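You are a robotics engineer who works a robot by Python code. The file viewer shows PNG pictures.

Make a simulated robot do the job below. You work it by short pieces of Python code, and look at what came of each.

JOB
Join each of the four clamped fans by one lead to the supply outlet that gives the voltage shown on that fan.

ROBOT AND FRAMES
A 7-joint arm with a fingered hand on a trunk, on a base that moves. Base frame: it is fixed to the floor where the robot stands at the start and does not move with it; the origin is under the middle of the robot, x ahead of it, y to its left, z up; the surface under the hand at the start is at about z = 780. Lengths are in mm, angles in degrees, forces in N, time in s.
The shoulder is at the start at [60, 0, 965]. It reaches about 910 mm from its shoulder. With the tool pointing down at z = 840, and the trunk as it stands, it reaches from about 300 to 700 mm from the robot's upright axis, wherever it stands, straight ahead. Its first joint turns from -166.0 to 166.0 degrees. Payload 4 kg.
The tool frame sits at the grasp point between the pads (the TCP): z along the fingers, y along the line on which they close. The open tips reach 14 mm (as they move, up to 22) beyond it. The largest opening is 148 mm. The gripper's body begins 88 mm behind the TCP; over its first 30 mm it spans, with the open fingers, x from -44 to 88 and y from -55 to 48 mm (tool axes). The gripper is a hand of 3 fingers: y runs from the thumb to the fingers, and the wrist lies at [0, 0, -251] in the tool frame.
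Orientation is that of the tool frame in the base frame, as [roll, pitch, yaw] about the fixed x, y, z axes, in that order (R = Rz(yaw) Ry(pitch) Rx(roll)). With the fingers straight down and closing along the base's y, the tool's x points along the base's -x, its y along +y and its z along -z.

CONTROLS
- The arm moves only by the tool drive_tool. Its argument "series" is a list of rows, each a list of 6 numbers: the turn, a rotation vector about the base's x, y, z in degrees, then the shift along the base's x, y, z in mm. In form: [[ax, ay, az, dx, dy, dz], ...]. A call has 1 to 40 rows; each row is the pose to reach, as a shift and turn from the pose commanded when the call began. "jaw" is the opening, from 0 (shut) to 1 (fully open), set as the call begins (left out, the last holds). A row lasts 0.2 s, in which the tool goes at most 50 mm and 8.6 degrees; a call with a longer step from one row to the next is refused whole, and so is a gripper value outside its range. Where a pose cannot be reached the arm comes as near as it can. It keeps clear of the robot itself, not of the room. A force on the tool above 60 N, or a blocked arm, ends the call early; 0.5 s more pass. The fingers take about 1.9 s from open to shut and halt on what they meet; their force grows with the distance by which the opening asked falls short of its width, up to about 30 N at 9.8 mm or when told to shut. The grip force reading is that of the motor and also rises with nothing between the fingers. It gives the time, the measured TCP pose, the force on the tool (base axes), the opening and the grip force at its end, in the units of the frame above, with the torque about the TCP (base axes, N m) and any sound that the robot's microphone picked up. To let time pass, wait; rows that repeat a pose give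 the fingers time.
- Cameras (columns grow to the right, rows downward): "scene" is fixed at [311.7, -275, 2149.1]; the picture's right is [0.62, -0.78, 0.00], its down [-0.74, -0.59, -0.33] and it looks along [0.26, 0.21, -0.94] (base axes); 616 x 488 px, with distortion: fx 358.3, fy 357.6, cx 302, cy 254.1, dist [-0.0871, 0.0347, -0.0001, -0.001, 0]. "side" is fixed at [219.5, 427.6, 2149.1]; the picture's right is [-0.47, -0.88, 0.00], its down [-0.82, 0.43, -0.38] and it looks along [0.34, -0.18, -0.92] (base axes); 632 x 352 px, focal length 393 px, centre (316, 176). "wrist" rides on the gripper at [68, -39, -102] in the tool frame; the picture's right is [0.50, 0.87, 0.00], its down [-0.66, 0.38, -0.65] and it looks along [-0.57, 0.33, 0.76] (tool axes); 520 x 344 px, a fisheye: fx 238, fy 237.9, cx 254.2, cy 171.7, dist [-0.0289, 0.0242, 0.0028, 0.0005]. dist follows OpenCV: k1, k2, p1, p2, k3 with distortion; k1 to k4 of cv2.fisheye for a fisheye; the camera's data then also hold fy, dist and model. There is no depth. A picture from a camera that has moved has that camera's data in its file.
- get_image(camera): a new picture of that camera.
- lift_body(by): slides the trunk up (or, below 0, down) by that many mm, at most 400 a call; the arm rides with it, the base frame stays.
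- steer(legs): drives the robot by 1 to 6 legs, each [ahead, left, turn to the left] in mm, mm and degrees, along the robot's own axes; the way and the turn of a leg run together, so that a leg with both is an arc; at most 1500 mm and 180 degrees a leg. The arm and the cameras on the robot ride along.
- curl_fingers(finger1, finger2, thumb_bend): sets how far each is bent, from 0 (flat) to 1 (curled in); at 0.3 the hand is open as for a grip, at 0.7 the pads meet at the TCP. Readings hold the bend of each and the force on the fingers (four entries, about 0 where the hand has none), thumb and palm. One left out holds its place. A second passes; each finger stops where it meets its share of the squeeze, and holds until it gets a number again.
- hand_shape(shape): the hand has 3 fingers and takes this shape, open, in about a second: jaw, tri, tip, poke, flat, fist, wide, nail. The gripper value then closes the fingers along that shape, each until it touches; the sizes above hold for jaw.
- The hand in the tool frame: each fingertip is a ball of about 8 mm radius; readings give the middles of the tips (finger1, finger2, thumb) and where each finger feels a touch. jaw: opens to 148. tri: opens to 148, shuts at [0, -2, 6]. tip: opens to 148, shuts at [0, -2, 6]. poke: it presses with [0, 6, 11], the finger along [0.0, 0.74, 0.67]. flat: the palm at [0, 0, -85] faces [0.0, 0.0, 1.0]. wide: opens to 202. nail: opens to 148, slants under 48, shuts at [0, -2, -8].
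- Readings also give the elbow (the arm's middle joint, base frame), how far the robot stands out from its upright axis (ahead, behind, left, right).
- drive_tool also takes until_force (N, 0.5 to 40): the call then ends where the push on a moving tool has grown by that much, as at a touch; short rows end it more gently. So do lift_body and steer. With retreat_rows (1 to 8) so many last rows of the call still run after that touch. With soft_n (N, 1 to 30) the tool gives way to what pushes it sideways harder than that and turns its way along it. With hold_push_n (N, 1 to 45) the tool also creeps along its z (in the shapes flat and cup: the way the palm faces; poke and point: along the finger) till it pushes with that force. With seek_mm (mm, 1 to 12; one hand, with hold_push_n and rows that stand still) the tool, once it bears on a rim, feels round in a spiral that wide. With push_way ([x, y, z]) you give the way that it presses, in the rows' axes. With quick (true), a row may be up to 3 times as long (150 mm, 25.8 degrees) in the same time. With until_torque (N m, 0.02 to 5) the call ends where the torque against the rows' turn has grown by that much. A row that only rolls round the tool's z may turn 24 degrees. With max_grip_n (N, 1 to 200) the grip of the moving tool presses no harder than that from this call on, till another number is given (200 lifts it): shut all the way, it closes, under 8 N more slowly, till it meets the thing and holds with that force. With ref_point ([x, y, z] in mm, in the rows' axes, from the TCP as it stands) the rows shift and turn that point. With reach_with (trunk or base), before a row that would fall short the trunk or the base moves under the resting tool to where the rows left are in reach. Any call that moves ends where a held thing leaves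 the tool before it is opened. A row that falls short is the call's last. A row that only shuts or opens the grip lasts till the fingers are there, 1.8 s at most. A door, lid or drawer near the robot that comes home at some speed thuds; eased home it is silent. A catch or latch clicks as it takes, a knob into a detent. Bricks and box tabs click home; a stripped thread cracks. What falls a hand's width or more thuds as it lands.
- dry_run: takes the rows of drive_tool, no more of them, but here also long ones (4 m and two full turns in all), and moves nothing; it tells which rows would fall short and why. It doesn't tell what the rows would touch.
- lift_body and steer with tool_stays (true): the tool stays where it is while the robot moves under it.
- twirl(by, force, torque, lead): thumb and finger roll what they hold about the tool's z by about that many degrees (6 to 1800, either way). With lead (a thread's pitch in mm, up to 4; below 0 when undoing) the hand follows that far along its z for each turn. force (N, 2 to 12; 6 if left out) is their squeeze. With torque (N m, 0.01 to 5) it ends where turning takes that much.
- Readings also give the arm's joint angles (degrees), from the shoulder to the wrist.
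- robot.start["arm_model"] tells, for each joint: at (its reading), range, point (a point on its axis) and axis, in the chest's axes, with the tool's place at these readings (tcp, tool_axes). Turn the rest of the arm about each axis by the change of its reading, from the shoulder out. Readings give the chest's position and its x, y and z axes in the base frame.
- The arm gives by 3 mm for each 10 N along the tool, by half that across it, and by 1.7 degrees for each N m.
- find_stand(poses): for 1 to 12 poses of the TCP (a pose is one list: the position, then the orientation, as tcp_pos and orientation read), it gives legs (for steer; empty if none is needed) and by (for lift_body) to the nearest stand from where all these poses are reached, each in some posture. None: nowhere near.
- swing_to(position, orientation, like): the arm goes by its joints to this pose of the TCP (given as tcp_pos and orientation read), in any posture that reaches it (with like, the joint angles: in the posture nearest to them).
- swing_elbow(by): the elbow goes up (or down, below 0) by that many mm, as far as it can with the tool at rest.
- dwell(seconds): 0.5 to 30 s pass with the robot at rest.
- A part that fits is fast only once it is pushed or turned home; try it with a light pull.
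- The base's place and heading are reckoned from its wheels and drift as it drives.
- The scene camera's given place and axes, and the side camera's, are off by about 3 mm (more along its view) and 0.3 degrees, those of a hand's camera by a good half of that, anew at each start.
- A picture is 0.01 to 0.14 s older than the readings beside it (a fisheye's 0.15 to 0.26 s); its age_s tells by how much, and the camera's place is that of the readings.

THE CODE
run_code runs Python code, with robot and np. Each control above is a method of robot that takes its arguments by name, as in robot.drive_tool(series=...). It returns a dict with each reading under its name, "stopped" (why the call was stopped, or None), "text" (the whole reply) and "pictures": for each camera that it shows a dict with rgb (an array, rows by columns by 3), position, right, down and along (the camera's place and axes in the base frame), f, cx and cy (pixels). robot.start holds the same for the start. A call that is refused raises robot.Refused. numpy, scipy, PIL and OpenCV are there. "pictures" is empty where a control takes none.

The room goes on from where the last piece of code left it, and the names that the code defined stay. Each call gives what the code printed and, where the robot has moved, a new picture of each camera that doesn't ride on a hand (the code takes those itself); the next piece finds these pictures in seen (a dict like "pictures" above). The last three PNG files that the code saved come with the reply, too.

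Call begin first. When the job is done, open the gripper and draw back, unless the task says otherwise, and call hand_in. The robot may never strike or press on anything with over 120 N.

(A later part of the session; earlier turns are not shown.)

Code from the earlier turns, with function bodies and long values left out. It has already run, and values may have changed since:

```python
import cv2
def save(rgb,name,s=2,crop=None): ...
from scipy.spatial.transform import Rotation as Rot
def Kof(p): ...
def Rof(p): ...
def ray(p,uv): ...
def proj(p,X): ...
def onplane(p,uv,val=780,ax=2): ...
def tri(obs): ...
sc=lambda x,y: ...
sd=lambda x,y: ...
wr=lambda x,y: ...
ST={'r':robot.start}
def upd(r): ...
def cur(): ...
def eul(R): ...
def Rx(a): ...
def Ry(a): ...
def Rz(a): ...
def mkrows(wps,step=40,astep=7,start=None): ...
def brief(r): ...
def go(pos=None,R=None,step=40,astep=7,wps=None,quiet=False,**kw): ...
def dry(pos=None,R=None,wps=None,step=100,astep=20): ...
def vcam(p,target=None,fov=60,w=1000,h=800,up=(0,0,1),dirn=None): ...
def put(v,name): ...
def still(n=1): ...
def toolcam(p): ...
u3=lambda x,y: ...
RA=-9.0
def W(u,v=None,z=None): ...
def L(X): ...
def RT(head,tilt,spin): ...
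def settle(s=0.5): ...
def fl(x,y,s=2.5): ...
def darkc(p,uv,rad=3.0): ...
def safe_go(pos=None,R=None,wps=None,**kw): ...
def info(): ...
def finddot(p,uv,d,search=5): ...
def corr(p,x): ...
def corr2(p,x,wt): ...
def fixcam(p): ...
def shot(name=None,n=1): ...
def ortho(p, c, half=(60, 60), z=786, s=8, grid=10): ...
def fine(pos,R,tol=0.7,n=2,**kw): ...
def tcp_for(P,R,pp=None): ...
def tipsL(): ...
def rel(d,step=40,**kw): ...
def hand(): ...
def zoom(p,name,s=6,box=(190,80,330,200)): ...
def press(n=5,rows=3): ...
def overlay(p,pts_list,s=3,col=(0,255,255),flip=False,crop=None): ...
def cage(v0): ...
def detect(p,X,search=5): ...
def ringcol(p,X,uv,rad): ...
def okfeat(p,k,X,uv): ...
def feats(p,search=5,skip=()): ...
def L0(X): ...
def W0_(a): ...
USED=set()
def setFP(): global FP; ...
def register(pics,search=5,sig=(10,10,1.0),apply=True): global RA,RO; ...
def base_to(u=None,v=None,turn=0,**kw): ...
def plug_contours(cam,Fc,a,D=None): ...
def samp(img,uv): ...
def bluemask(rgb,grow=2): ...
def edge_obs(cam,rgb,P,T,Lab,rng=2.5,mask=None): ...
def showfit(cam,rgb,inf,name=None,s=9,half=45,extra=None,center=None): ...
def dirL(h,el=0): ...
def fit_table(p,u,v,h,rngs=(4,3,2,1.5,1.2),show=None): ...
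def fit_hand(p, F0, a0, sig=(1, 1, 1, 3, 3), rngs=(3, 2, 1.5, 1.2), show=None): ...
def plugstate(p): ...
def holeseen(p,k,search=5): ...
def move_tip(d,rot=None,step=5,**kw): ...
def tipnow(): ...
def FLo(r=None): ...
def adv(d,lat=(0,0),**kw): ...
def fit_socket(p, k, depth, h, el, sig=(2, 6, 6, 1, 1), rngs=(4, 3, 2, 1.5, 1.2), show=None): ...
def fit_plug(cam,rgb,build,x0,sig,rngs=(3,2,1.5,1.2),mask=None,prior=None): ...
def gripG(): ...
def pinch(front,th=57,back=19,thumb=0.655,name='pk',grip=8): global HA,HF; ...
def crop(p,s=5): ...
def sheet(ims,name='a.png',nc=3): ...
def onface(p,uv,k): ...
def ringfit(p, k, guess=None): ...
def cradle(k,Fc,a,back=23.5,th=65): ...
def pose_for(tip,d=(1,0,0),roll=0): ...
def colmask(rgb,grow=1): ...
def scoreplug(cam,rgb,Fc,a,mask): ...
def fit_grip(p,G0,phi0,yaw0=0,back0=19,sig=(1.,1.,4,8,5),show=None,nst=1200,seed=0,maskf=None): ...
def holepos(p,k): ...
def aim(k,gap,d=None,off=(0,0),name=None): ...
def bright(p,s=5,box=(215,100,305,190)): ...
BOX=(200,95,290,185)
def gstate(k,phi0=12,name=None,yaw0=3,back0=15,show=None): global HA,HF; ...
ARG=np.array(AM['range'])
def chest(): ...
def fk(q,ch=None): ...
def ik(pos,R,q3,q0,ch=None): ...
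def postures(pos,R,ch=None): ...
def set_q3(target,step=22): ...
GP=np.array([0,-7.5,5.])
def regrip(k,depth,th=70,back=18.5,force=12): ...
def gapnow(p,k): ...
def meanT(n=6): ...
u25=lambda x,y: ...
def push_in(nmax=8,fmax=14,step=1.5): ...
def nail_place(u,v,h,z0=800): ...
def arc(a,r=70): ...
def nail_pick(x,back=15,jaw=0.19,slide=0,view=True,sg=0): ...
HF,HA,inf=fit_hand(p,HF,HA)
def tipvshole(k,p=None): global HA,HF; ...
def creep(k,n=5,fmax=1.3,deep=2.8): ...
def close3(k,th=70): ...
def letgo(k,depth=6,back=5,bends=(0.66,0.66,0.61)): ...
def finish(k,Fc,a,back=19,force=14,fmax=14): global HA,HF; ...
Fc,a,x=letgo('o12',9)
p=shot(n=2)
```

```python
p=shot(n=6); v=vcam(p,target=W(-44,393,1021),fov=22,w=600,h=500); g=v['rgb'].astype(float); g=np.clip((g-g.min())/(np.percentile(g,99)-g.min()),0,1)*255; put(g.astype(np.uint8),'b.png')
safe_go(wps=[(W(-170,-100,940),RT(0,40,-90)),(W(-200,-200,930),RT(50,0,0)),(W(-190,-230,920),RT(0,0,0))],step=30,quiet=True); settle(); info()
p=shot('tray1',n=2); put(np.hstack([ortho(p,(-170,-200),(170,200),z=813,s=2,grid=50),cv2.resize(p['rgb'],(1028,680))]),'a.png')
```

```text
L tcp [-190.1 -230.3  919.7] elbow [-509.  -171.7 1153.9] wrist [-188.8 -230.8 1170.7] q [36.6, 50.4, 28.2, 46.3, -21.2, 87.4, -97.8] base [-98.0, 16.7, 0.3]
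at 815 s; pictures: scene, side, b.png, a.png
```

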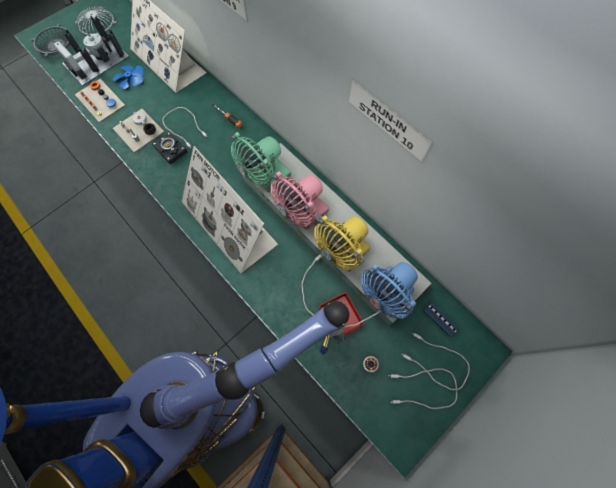

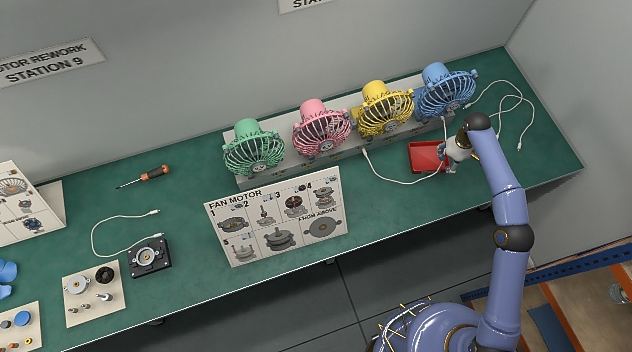

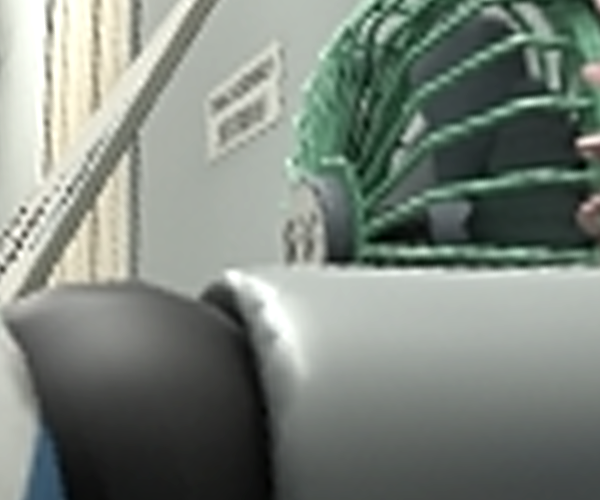

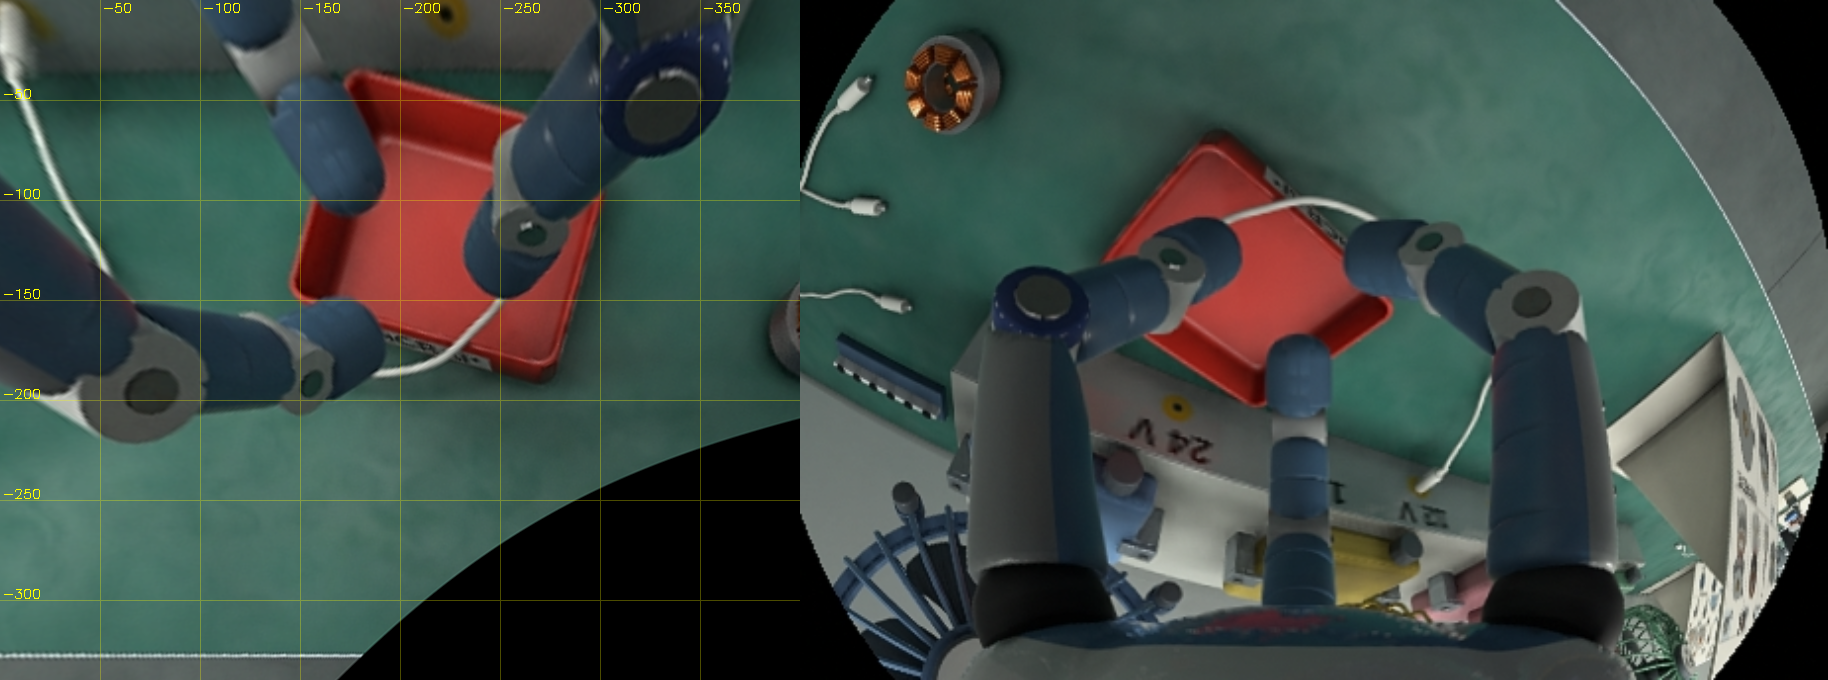

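```python
print(ARG)
upd(robot.drive_tool(series=still(4),jaw=0.16,max_grip_n=7)); hand()
R=RT(72,0,0); Cw=np.array([-182.,-252,0])
dry(W(Cw+[0,0,850]),R)
safe_go(tcp_for(W(Cw+[0,0,840]),R,np.array([0,-3,6.])),R,step=15,quiet=True); settle(); info(); print(tipsL())
p=shot(n=2); put(np.hstack([ortho(p,(-170,-240),(70,70),z=813,s=5,grid=10),cv2.resize(p['rgb'],(1058,700))]),'a.png')
```

```text
[[-164.  164.]
 [ -84.  118.]
 [-147.  147.]
 [   2.  147.]
 [-164.  164.]
 [-115.  115.]
 [-172.  172.]]
tips [[17.1, 10.6, 6.0], [-17.0, 10.1, 6.7], [-0.8, -19.7, 6.1]] bend [0.64, 0.64, 0.63] ff [0.0, 0.0, 0.1, 0.1, 0.0, 0.1] gf 0.1 F [0.2, -0.3, -0.3] touch None
every row is in reach
fingertips at the last pose, as now bent (base frame): [[490.0, -277.0, 845.0], [506.0, -246.0, 845.0], [525.0, -275.0, 845.0]]
L tcp [-185.3 -251.1  846.4] elbow [-505.5 -209.2 1126.6] wrist [-186.5 -252.1 1097.4] q [43.4, 56.3, 38.2, 52.7, -31.2, 79.1, -166.3] base [-98.0, 16.7, 0.3]
[[-200.6 -264.   840.3]
 [-189.5 -231.8  839.8]
 [-166.3 -256.5  840.4]]
at 819 s; pictures: scene, side, a.png
```

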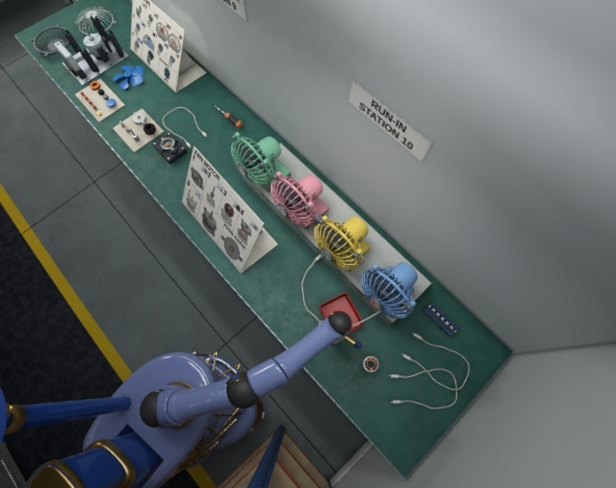

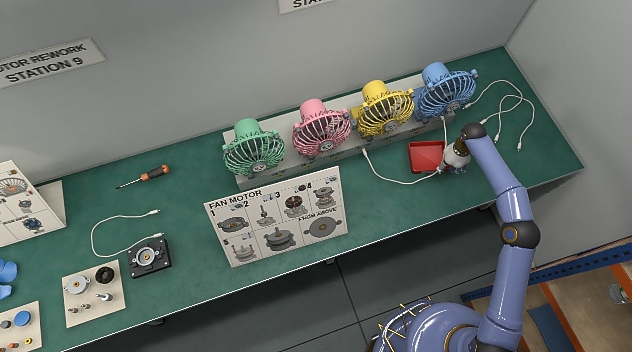

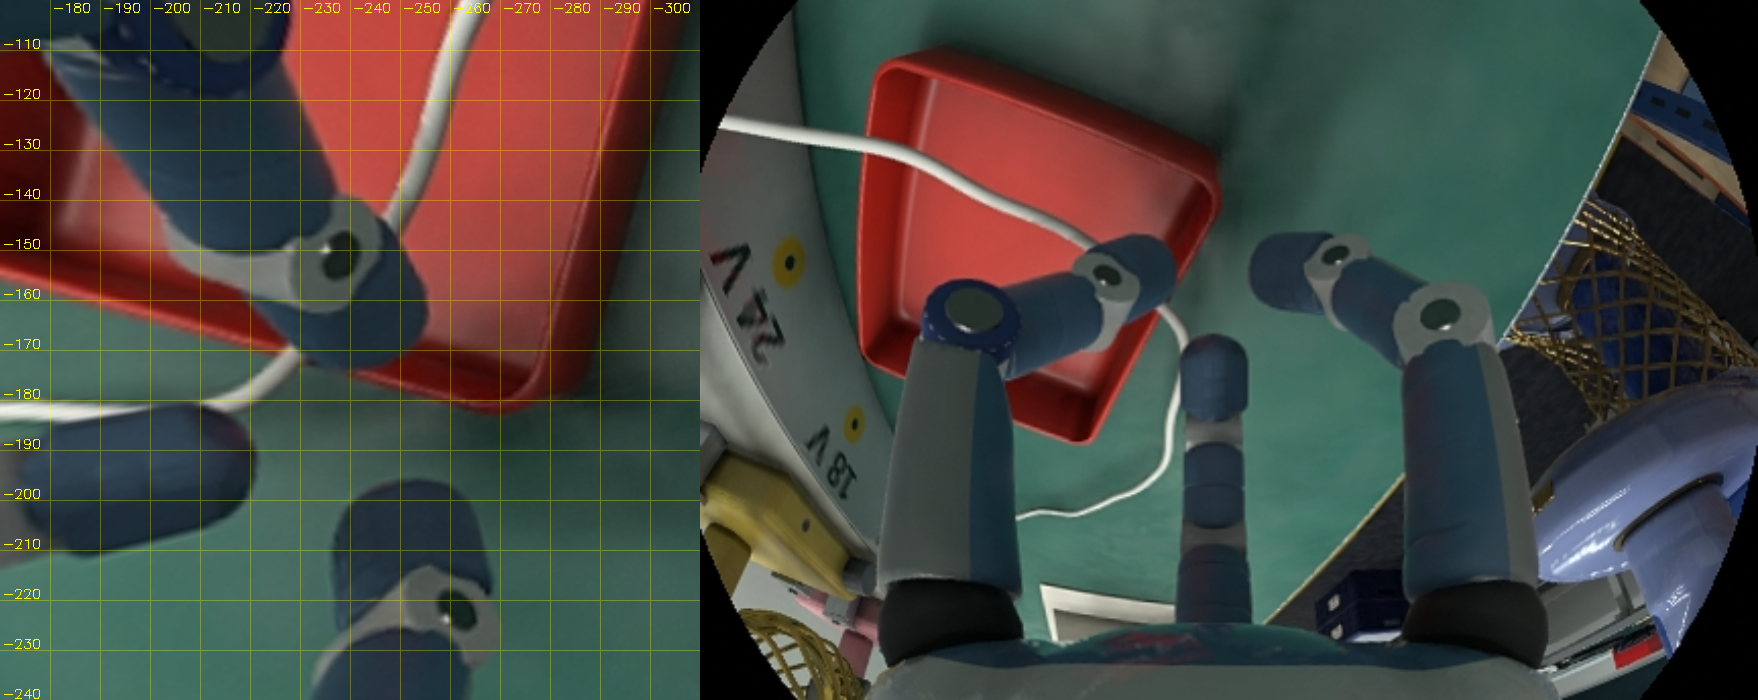

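```python
pA=p; R=RT(-15,0,0); Cw=np.array([-140.,-288,0]); WP=np.array([0,-3,6.])
safe_go(tcp_for(W(Cw+[0,0,838]),R,WP),R,step=15,quiet=True); settle(); info(); print(tipsL())
p=shot(n=2); put(np.hstack([ortho(q,(-140,-260),(70,70),z=z,s=4,grid=10) for q,z in((pA,813),(p,813),(pA,808),(p,808))]),'a.png')
```

```text
DRY: would fall short: row 11, 12, 13 (row 11: the arm is stretched; short by 7.0 mm and 7.0 degrees; the last pose is in reach with the trunk moved by 100.0 mm; with reach_with the robot looks for a place from which the rows are in reach)
fingertips at the last pose, as now bent (base frame): [[533.0, -289.0, 838.0], [564.0, -303.0, 838.0], [537.0, -324.0, 838.0]]
Traceback (most recent call last):
  File "code140", line 2, in <module>
    safe_go(tcp_for(W(Cw+[0,0,838]),R,WP),R,step=15,quiet=True); settle(); info(); print(tipsL())
    ~~~~~~~^^^^^^^^^^^^^^^^^^^^^^^^^^^^^^^^^^^^^^^^^^^^^^^^^^^^
  File "code12", line 7, in safe_go
    print('DRY:',d['text']); raise RuntimeError('not reachable')
                             ^^^^^^^^^^^^^^^^^^^^^^^^^^^^^^^^^^^
RuntimeError: not reachable
at 819 s; pictures: scene, side
```

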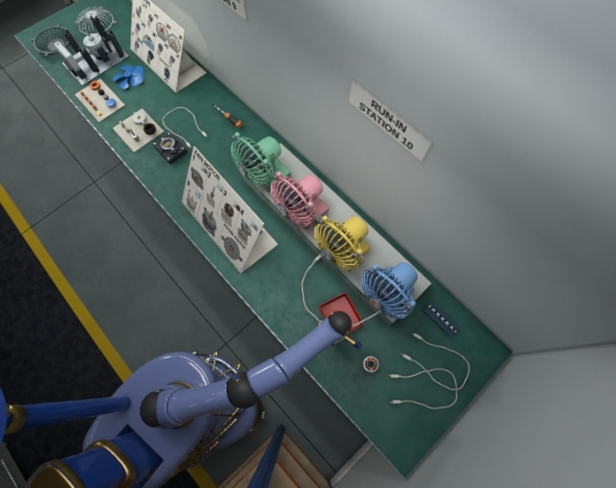

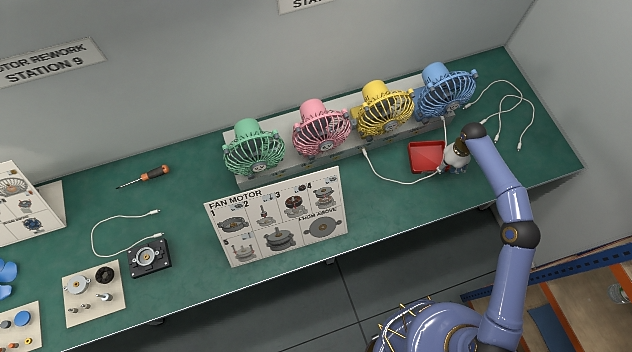

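```python
R=RT(-15,14,0)
safe_go(tcp_for(W(Cw+[0,0,838]),R,WP),R,step=15,quiet=True); settle(); info(); print(tipsL())
p=shot(n=2); put(np.vstack([np.hstack([ortho(q,(-140,-260),(70,70),z=z,s=4,grid=10) for q in(pA,p)]) for z in (813,806)]),'a.png')
```

```text
L tcp [-140.3 -284.1  842.6] elbow [-510.9 -194.6 1140.7] wrist [-198.9 -269.8 1086.2] q [39.6, 52.3, 22.0, 56.5, -18.5, 60.1, -86.7] base [-98.0, 16.7, 0.3]
[[-152.3 -269.9  832.7]
 [-120.2 -278.9  840.2]
 [-143.2 -303.7  836.8]]
at 823 s; pictures: scene, side, a.png
```

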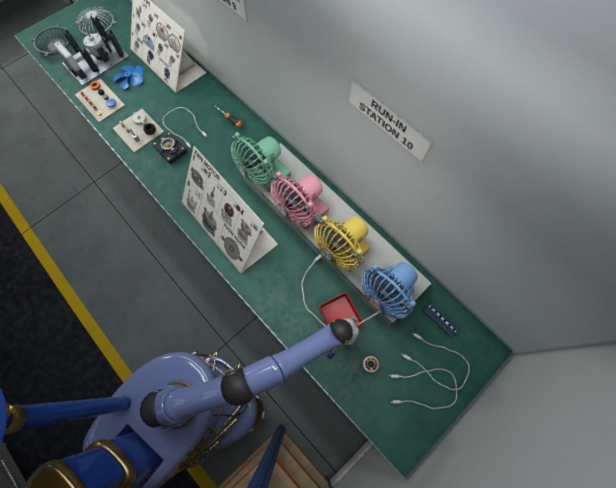

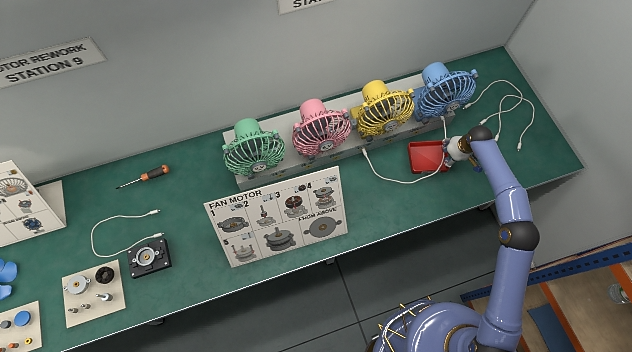

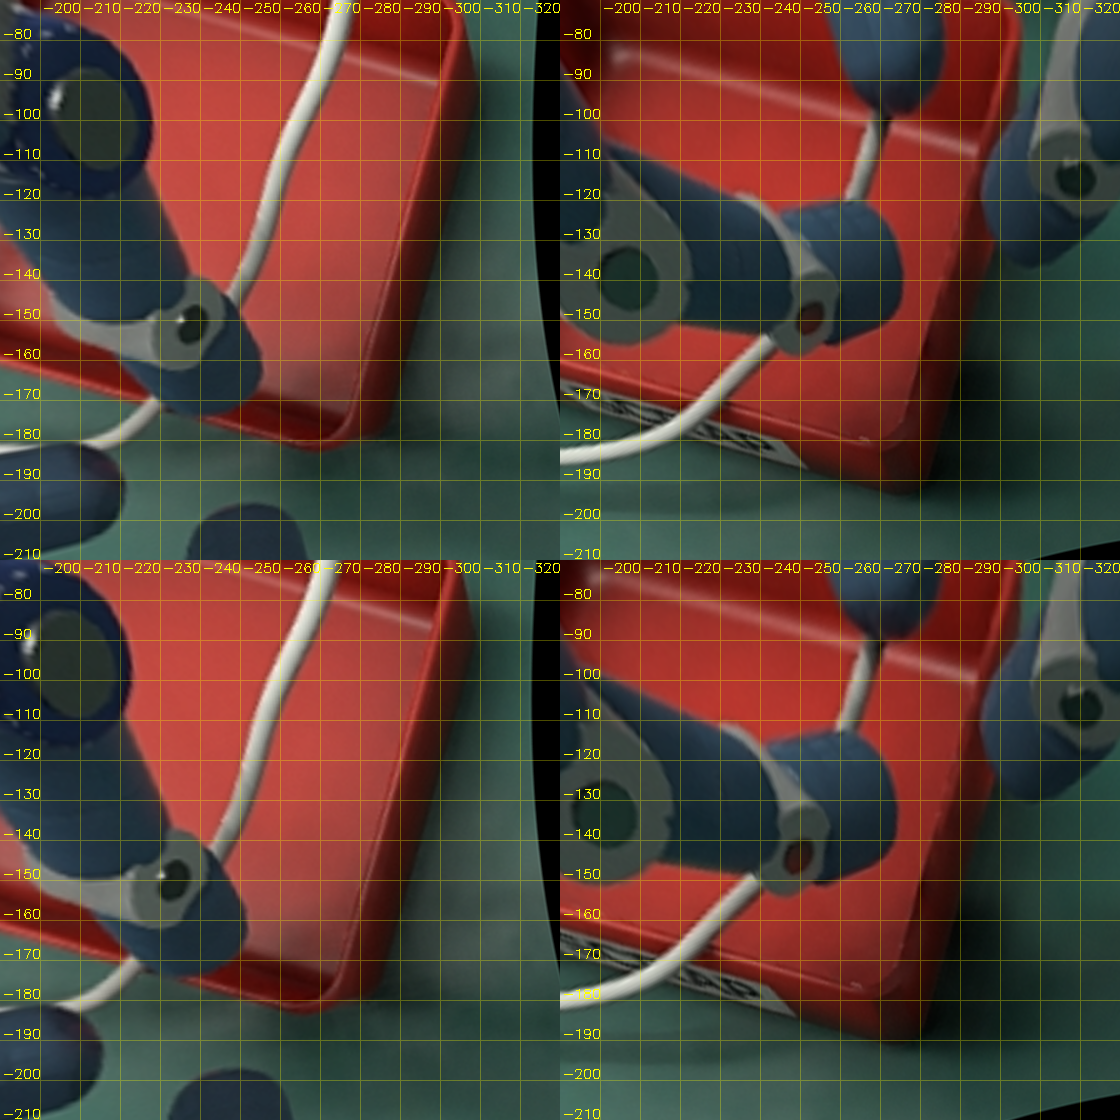

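```python
rel([0,2.5,0],quiet=True); r=rel([0,0,-35],step=4,until_force=3); print(tipsL().ravel())
upd(robot.drive_tool(series=still(6),jaw=0,max_grip_n=7)); settle(); hand(); print(FLo(),tipsL().ravel())
r=rel([-14,-48,0],step=4,until_force=4); settle(); hand(); print(FLo())
p=shot(n=2); put(cv2.resize(p['rgb'],None,fx=2,fy=2,interpolation=cv2.INTER_CUBIC),'a.png')
```

```text
t 826.2 pos [544.4, -303.2, 812.0] ori [179.7, 13.9, 156.2] F [0.6, -0.3, 0.7] w 24.2 gf 0.0 stop: stopped in row 9: the force on the tool changed by as much as was asked; the commanded pose now lies on the row's line, as far along as the tool got
[-150.9 -268.7  802.1 -118.9 -277.7  809.6 -141.9 -302.4  806.2]
tips [[6.6, 2.8, 7.0], [-6.6, 2.1, 7.4], [0.2, -13.2, 5.8]] bend [0.7, 0.7, 0.67] ff [0.0, 0.0, 0.1, 0.0, 6.1, 0.0] gf 7.5 F [0.1, -0.9, 0.8] touch [None, None, [0.2, -7.0, 5.8]]
[0.1 0.1 0. ] [-142.8 -278.9  803.5 -130.5 -282.9  806.3 -141.2 -295.9  806.2]
t 831.9 pos [522.0, -348.0, 812.5] ori [179.7, 13.9, 156.3] F [-0.1, 1.4, 1.6] w 1.1 gf 6.6 stop: None
tips [[5.8, 3.0, 7.1], [-6.6, 2.1, 7.4], [-0.2, -11.8, 5.0]] bend [0.7, 0.7, 0.67] ff [0.1, 0.0, 0.0, 0.1, 5.9, 0.0] gf 6.9 F [-0.1, 0.0, 0.3] touch [None, None, [-0.3, -7.5, 4.8]]
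[0.2 0.8 1.2]
at 832 s; pictures: scene, side, a.png
```

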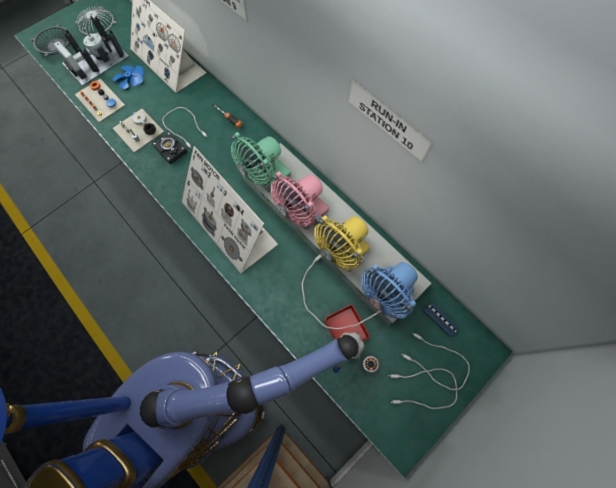

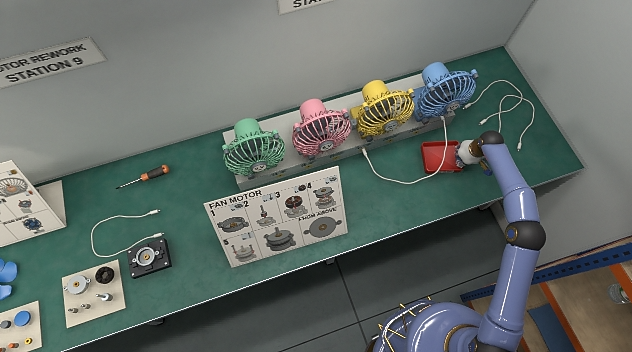

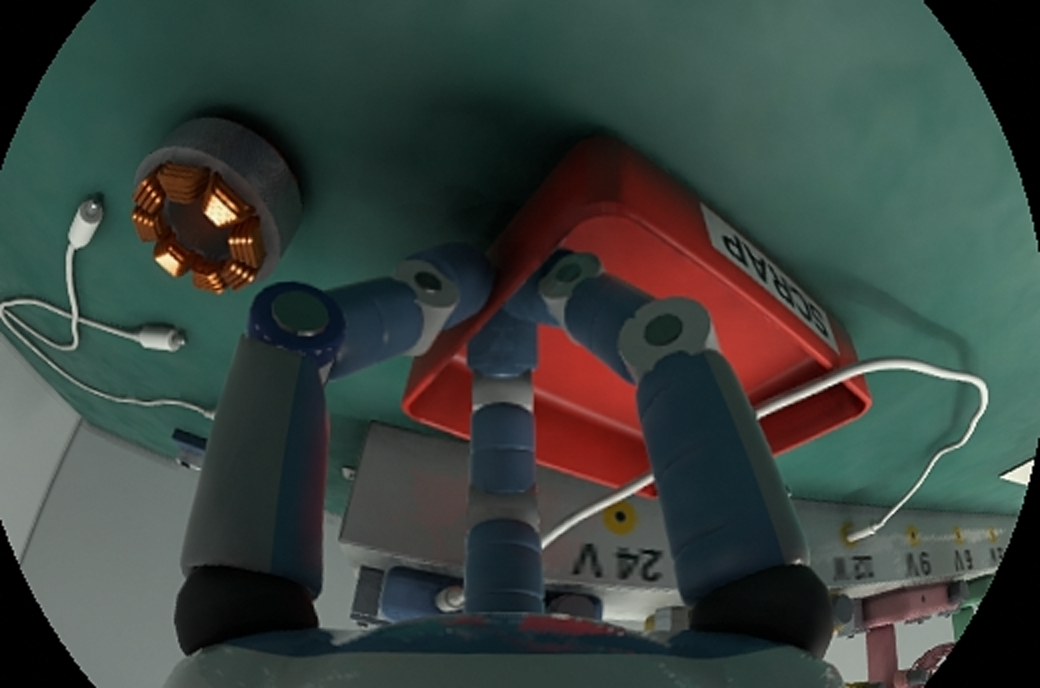

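```python
r=rel([-25,-22,0],step=4,until_force=4); settle(); i1=shot()['rgb']
r=rel([-45,-20,0],step=4,until_force=4); settle(); hand(); print(FLo()); info()
p=shot(n=2); put(np.hstack([i1,p['rgb']]),'a.png')
```

```text
t 834.6 pos [495.4, -365.5, 811.7] ori [179.6, 14.0, 156.3] F [1.3, 0.5, 0.5] w 1.1 gf 7.9 stop: None
t 838.1 pos [447.4, -380.5, 811.0] ori [179.8, 14.1, 156.3] F [0.7, 0.3, -0.4] w 1.1 gf 7.2 stop: None
tips [[6.7, 2.3, 7.3], [-5.2, 1.8, 7.3], [-0.2, -11.8, 5.0]] bend [0.7, 0.7, 0.67] ff [0.0, 0.0, 0.1, 0.0, 6.4, 0.0] gf 6.9 F [-0.6, 0.4, 0.1] touch [None, None, [0.1, -6.5, 4.8]]
[-0.   0.4 -0.1]
L tcp [-222.8 -374.1  811.1] elbow [-563.4 -242.4 1166. ] wrist [-281.7 -359.5 1054.6] q [54.2, 47.2, 23.2, 72.6, -16.5, 49.9, -97.0] base [-98.0, 16.7, 0.3]
at 839 s; pictures: scene, side, a.png
```

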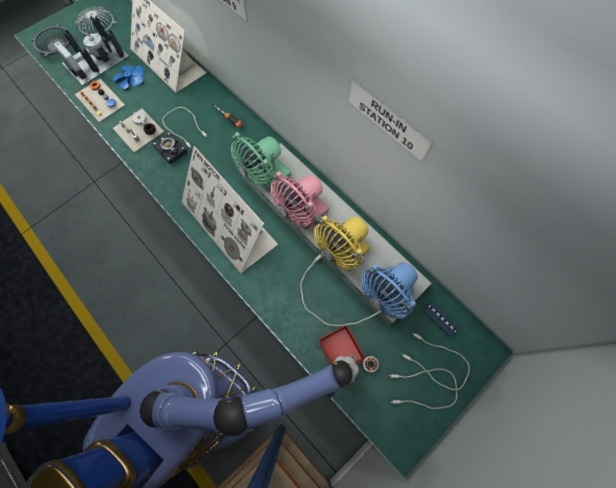

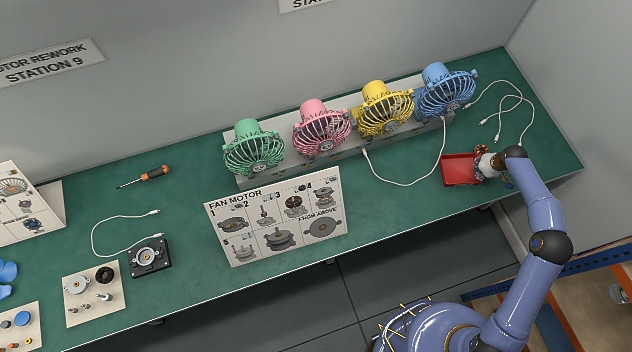

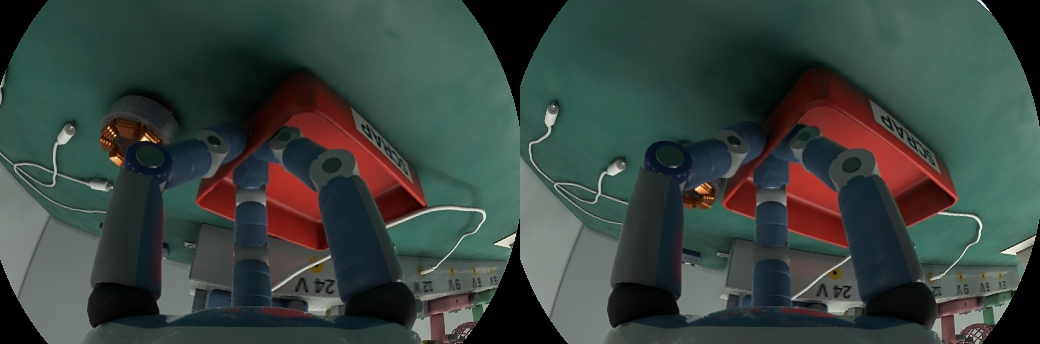

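```python
r=rel([-35,0,0],step=4,until_force=4,quiet=True)
pp,R0=cur(); R=Rot.from_rotvec([0,0,np.radians(12)]).as_matrix()@R0
go(pp+Rz(RA)@np.array([-18,0,0]),R,step=3,astep=2,until_force=4); info()
set_q3(-15,step=8)
r=rel([0,-50,0],step=5,until_force=4); settle(); info(); hand()
p=shot(n=2); put(p['rgb'],'a.png')
```

```text
t 842.5 pos [394.4, -371.1, 811.9] ori [179.8, 14.2, 168.1] F [0.2, 0.2, 1.1] w 1.1 gf 6.6 stop: None
L tcp [-276.7 -373.2  811.9] elbow [-608.9 -250.2 1194.4] wrist [-338.2 -370.8 1055.2] q [64.0, 41.8, 28.9, 85.0, -15.7, 45.7, -112.0] base [-98.0, 16.7, 0.3]
-> [  59.   40.   21.   85.   -8.   45. -117.] dev 1
-> [  55.   39.   14.   85.   -2.   44. -121.] dev 1
-> [  49.   39.    6.   85.    5.   45. -126.] dev 1
-> [  45.   39.   -0.   85.   11.   45. -131.] dev 1
-> [  40.   39.   -7.   85.   17.   46. -135.] dev 1
-> [  37.   39.  -12.   85.   22.   47. -138.] dev 1
L tcp [-276.8 -373.4  811.7] elbow [-554.8 -179.5 1201.2] wrist [-338.4 -371.5 1055. ] q [37.4, 39.1, -11.5, 85.0, 21.3, 46.5, -137.2] base [-98.0, 16.7, 0.3]
t 849.1 pos [387.8, -419.4, 811.4] ori [179.7, 14.1, 168.2] F [0.0, 1.8, -0.2] w 1.2 gf 6.9 stop: None
L tcp [-275.8 -421.9  811.3] elbow [-551.4 -210.8 1178.2] wrist [-337.  -420.1 1054.7] q [42.4, 44.2, -10.9, 75.5, 21.2, 51.4, -139.7] base [-98.0, 16.7, 0.3]
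tips [[5.9, 3.2, 7.0], [-6.1, 2.1, 7.1], [-0.2, -11.8, 5.0]] bend [0.7, 0.7, 0.67] ff [0.0, 0.0, 0.0, 0.1, 6.3, 0.1] gf 7.0 F [-0.2, 0.5, 0.2] touch [None, None, [-1.2, -6.8, 6.2]]
at 850 s; pictures: scene, side, a.png
```

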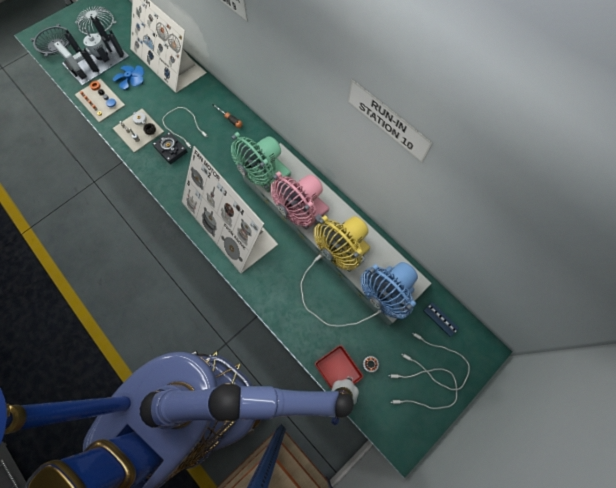

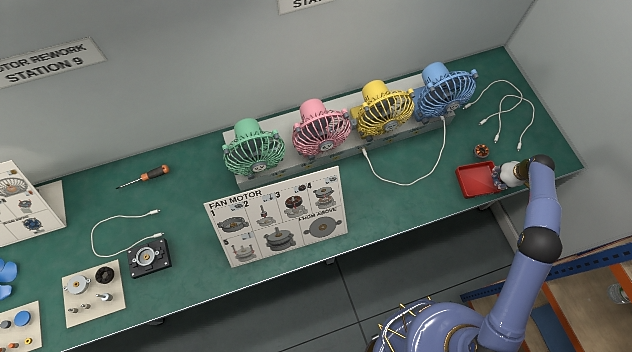

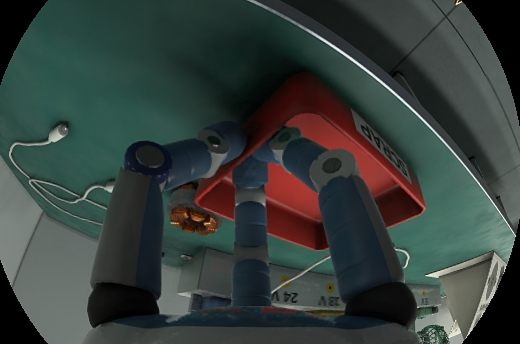

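```python
upd(robot.drive_tool(series=still(4),jaw=0.15)); rel([0,0,45],step=6,until_force=3,quiet=True); rel([20,0,90],step=20,quiet=True)
safe_go(W(-170,-440,960),RT(-20,28,0),step=20,quiet=True); settle(); info()
p=shot('BC',n=3); put(np.hstack([ortho(p,(-110,-580),(220,180),z=784,s=2,grid=50),cv2.resize(p['rgb'],(1330,880))]),'a.png')
put(ortho(seen['scene'],(-110,-560),(240,220),z=784,s=2,grid=50),'b.png')
```

```text
L tcp [-170.7 -439.3  960.4] elbow [-532.6 -194.6 1170.5] wrist [-282.3 -400.1 1181.8] q [37.2, 46.3, -16.0, 49.2, 22.8, 59.7, -114.0] base [-98.0, 16.7, 0.3]
at 857 s; pictures: scene, side, b.png
```

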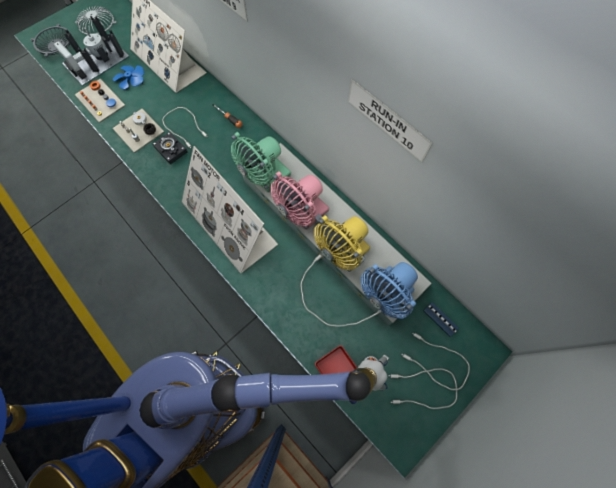

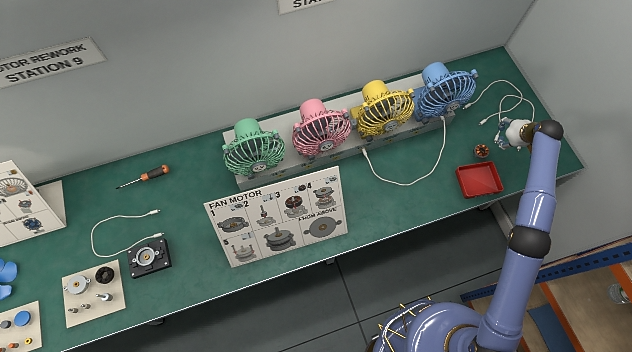

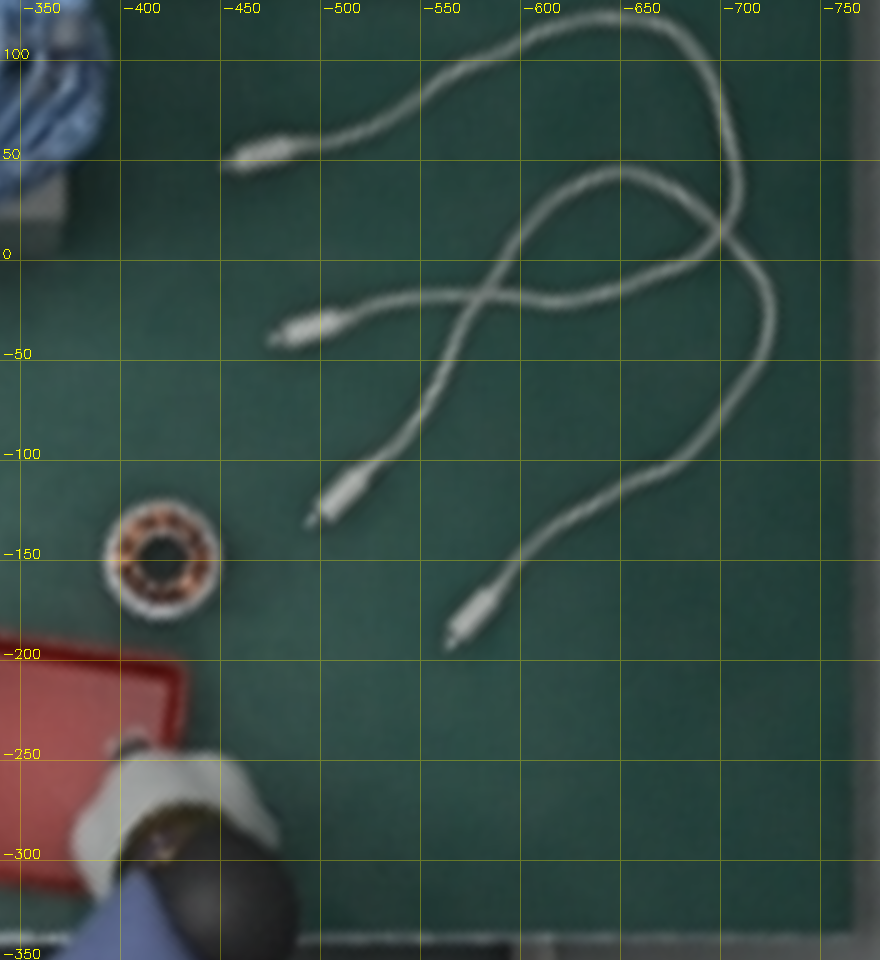

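```python
put(cv2.resize(p['rgb'],None,fx=2.5,fy=2.5,interpolation=cv2.INTER_CUBIC),'a.png')
put(ortho(p,(-60,-600),(160,150),z=784,s=3,grid=50),'b.png')
```

```text
at 857 s; pictures: a.png, b.png
```

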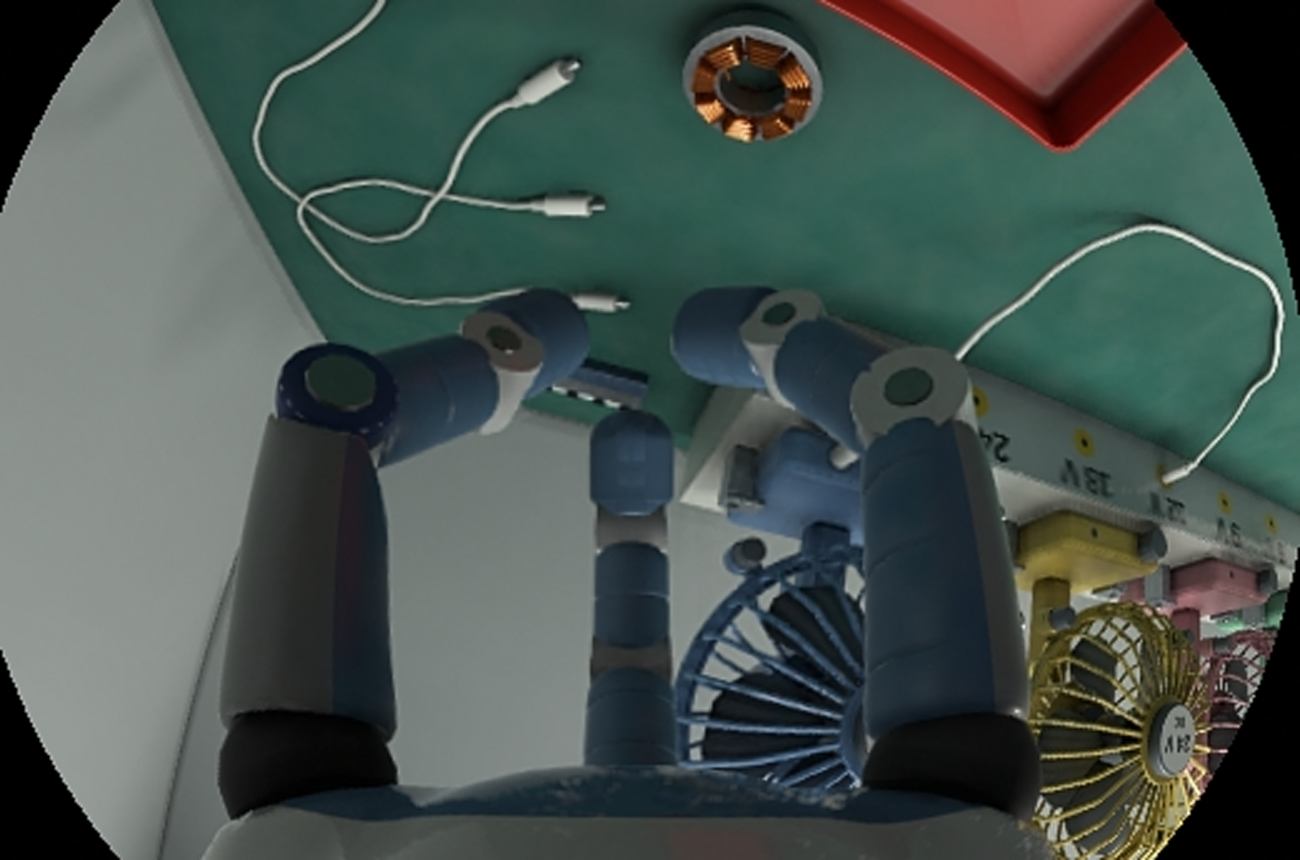

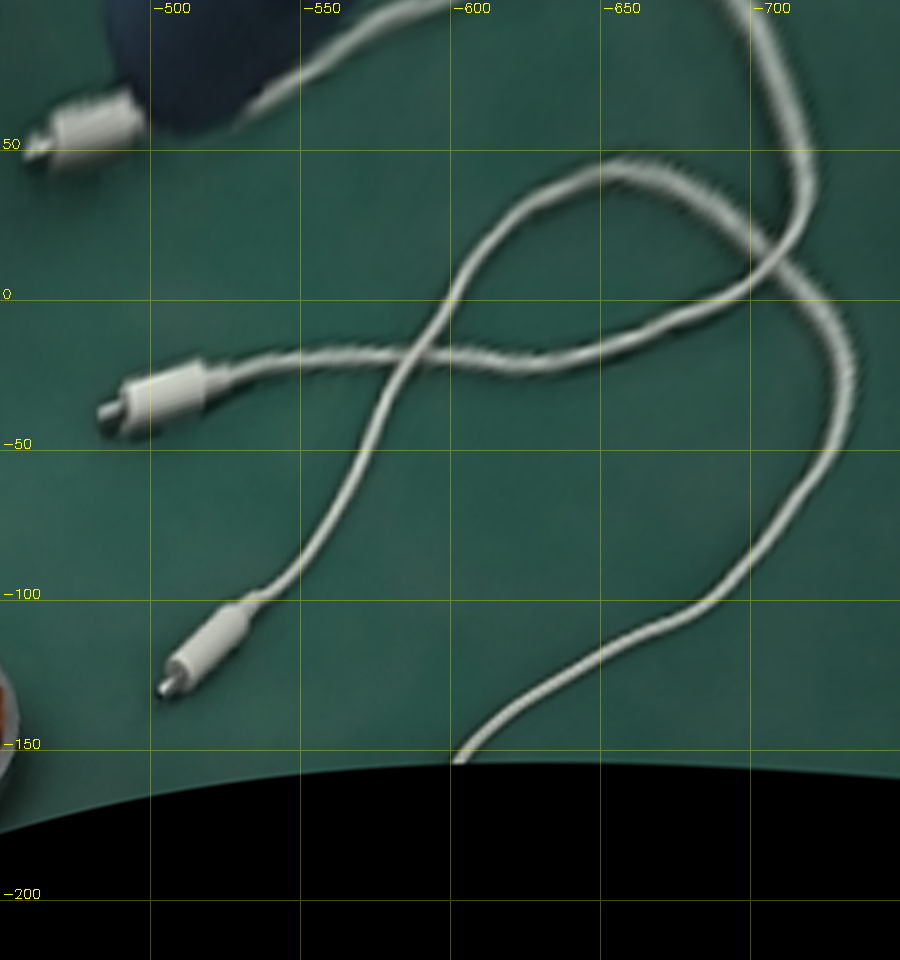

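```python
sc=seen['scene']; sd=seen['side']
put(np.hstack([ortho(sc,(-600,-150),(450,450),z=z,s=1,grid=100) for z in (100,350)]),'a.png')
print(ST['r']['stands out'],robot.start['stands out'] if 'stands out' in robot.start else '')
print(robot.find_stand(poses=[list(map(float,np.r_[W(-178,-585,785),eul(RT(137,0,0))])),list(map(float,np.r_[W(-30,-505,785),eul(RT(107,0,0))]))])['text'])
```

```text
[630.0, 325.0, 310.0, 520.0] [434.0, 285.0, 310.0, 261.0]
legs: [[375.0, -150.0, 0.0]]
by: -100.0
at 857 s; pictures: scene, side, a.png
```

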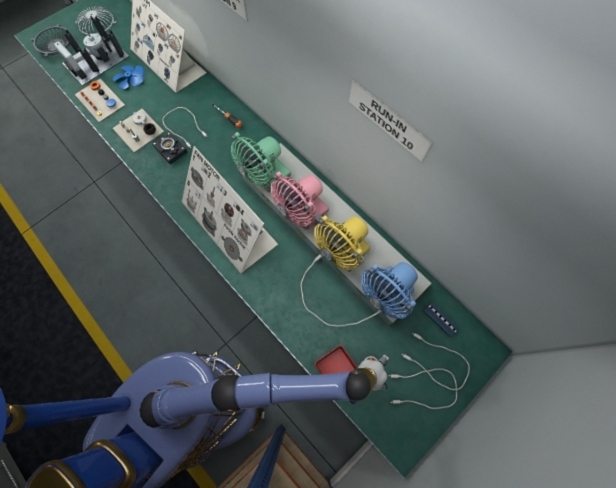

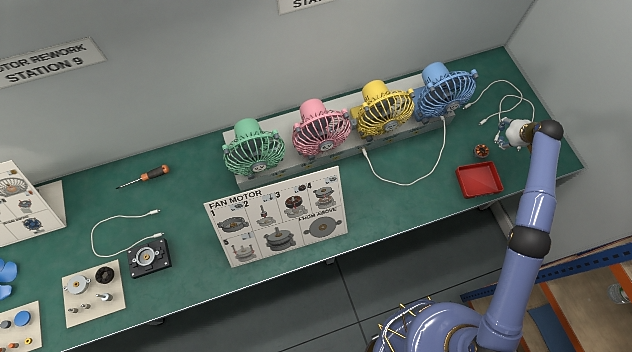

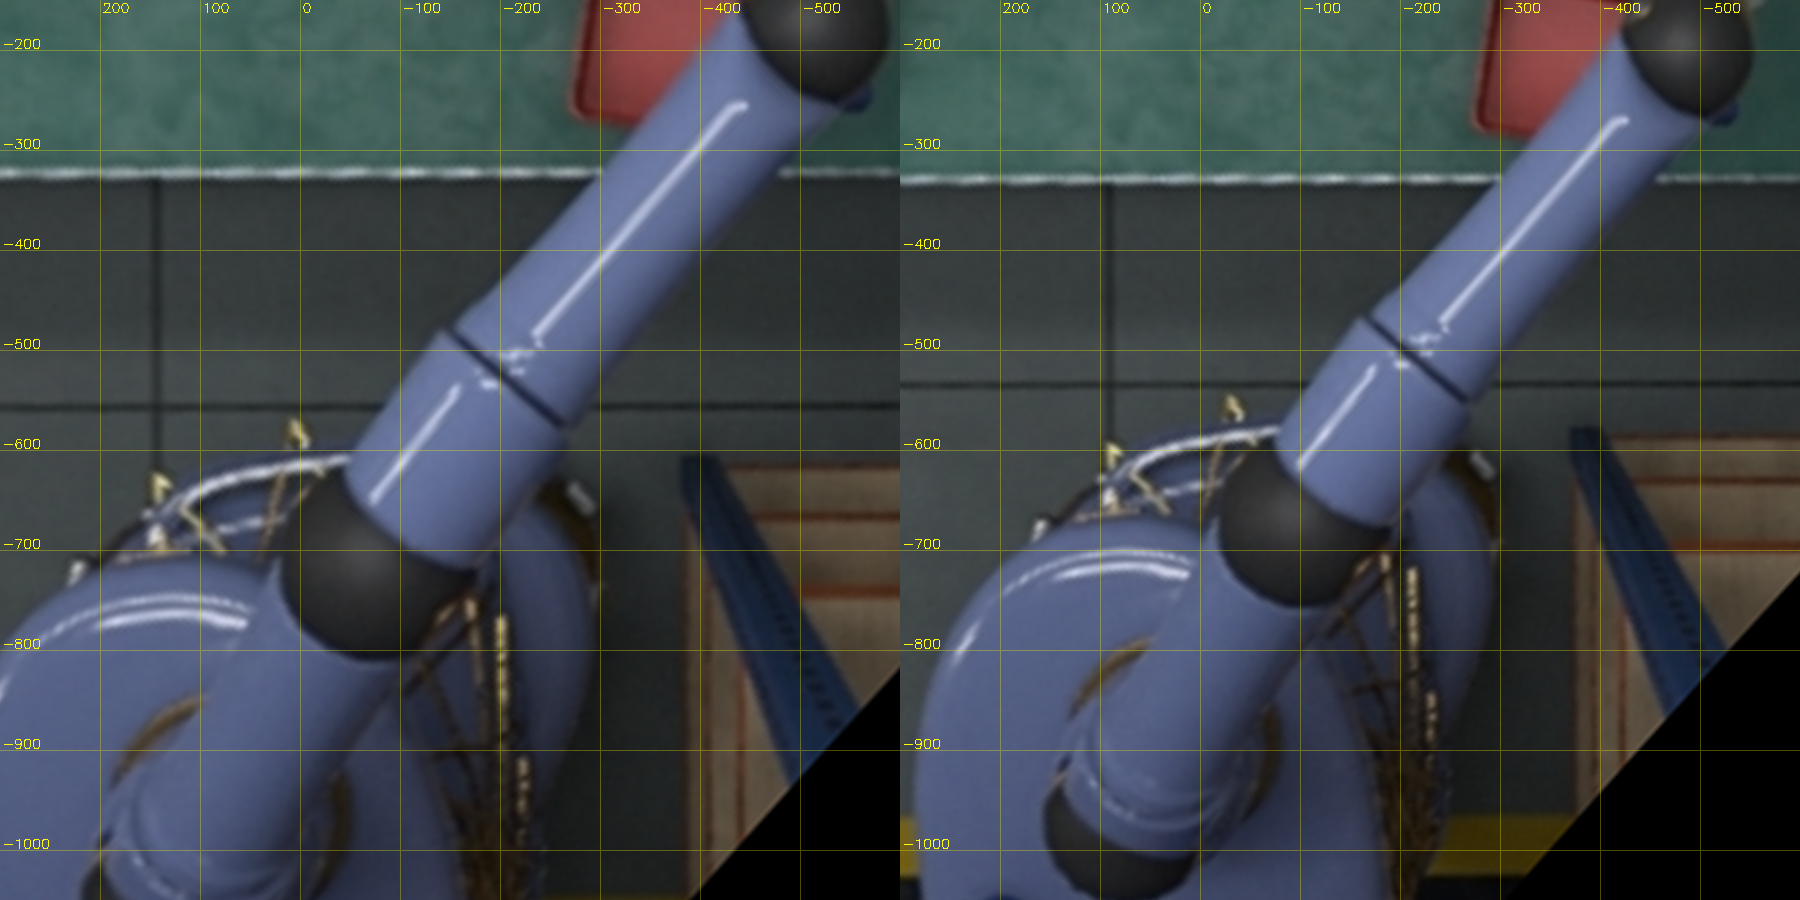

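```python
safe_go(W(-200,-440,950),RT(20,15,0),step=20,quiet=True)
r=base_to(-632,-80,tool_stays=True); info()
upd(robot.hand_shape(shape='nail')); upd(robot.drive_tool(series=still(8),jaw=0.25,max_grip_n=8))
R=RT(137,0,0); postures(W(-178,-585,785),R); dry(W(-178,-585,850),R)
```

```text
DRY: would fall short: row 5, 6 (row 5: the arm is stretched; short by 4.0 mm and 7.0 degrees; the last pose is in reach with the trunk moved by 100.0 mm; with reach_with the robot looks for a place from which the rows are in reach)
fingertips at the last pose, as now bent (base frame): [[446.0, -443.0, 941.0], [477.0, -437.0, 949.0], [466.0, -469.0, 945.0]]
Traceback (most recent call last):
  File "code148", line 1, in <module>
    safe_go(W(-200,-440,950),RT(20,15,0),step=20,quiet=True)
    ~~~~~~~^^^^^^^^^^^^^^^^^^^^^^^^^^^^^^^^^^^^^^^^^^^^^^^^^
  File "code12", line 7, in safe_go
    print('DRY:',d['text']); raise RuntimeError('not reachable')
                             ^^^^^^^^^^^^^^^^^^^^^^^^^^^^^^^^^^^
RuntimeError: not reachable
at 857 s; pictures: scene, side
```

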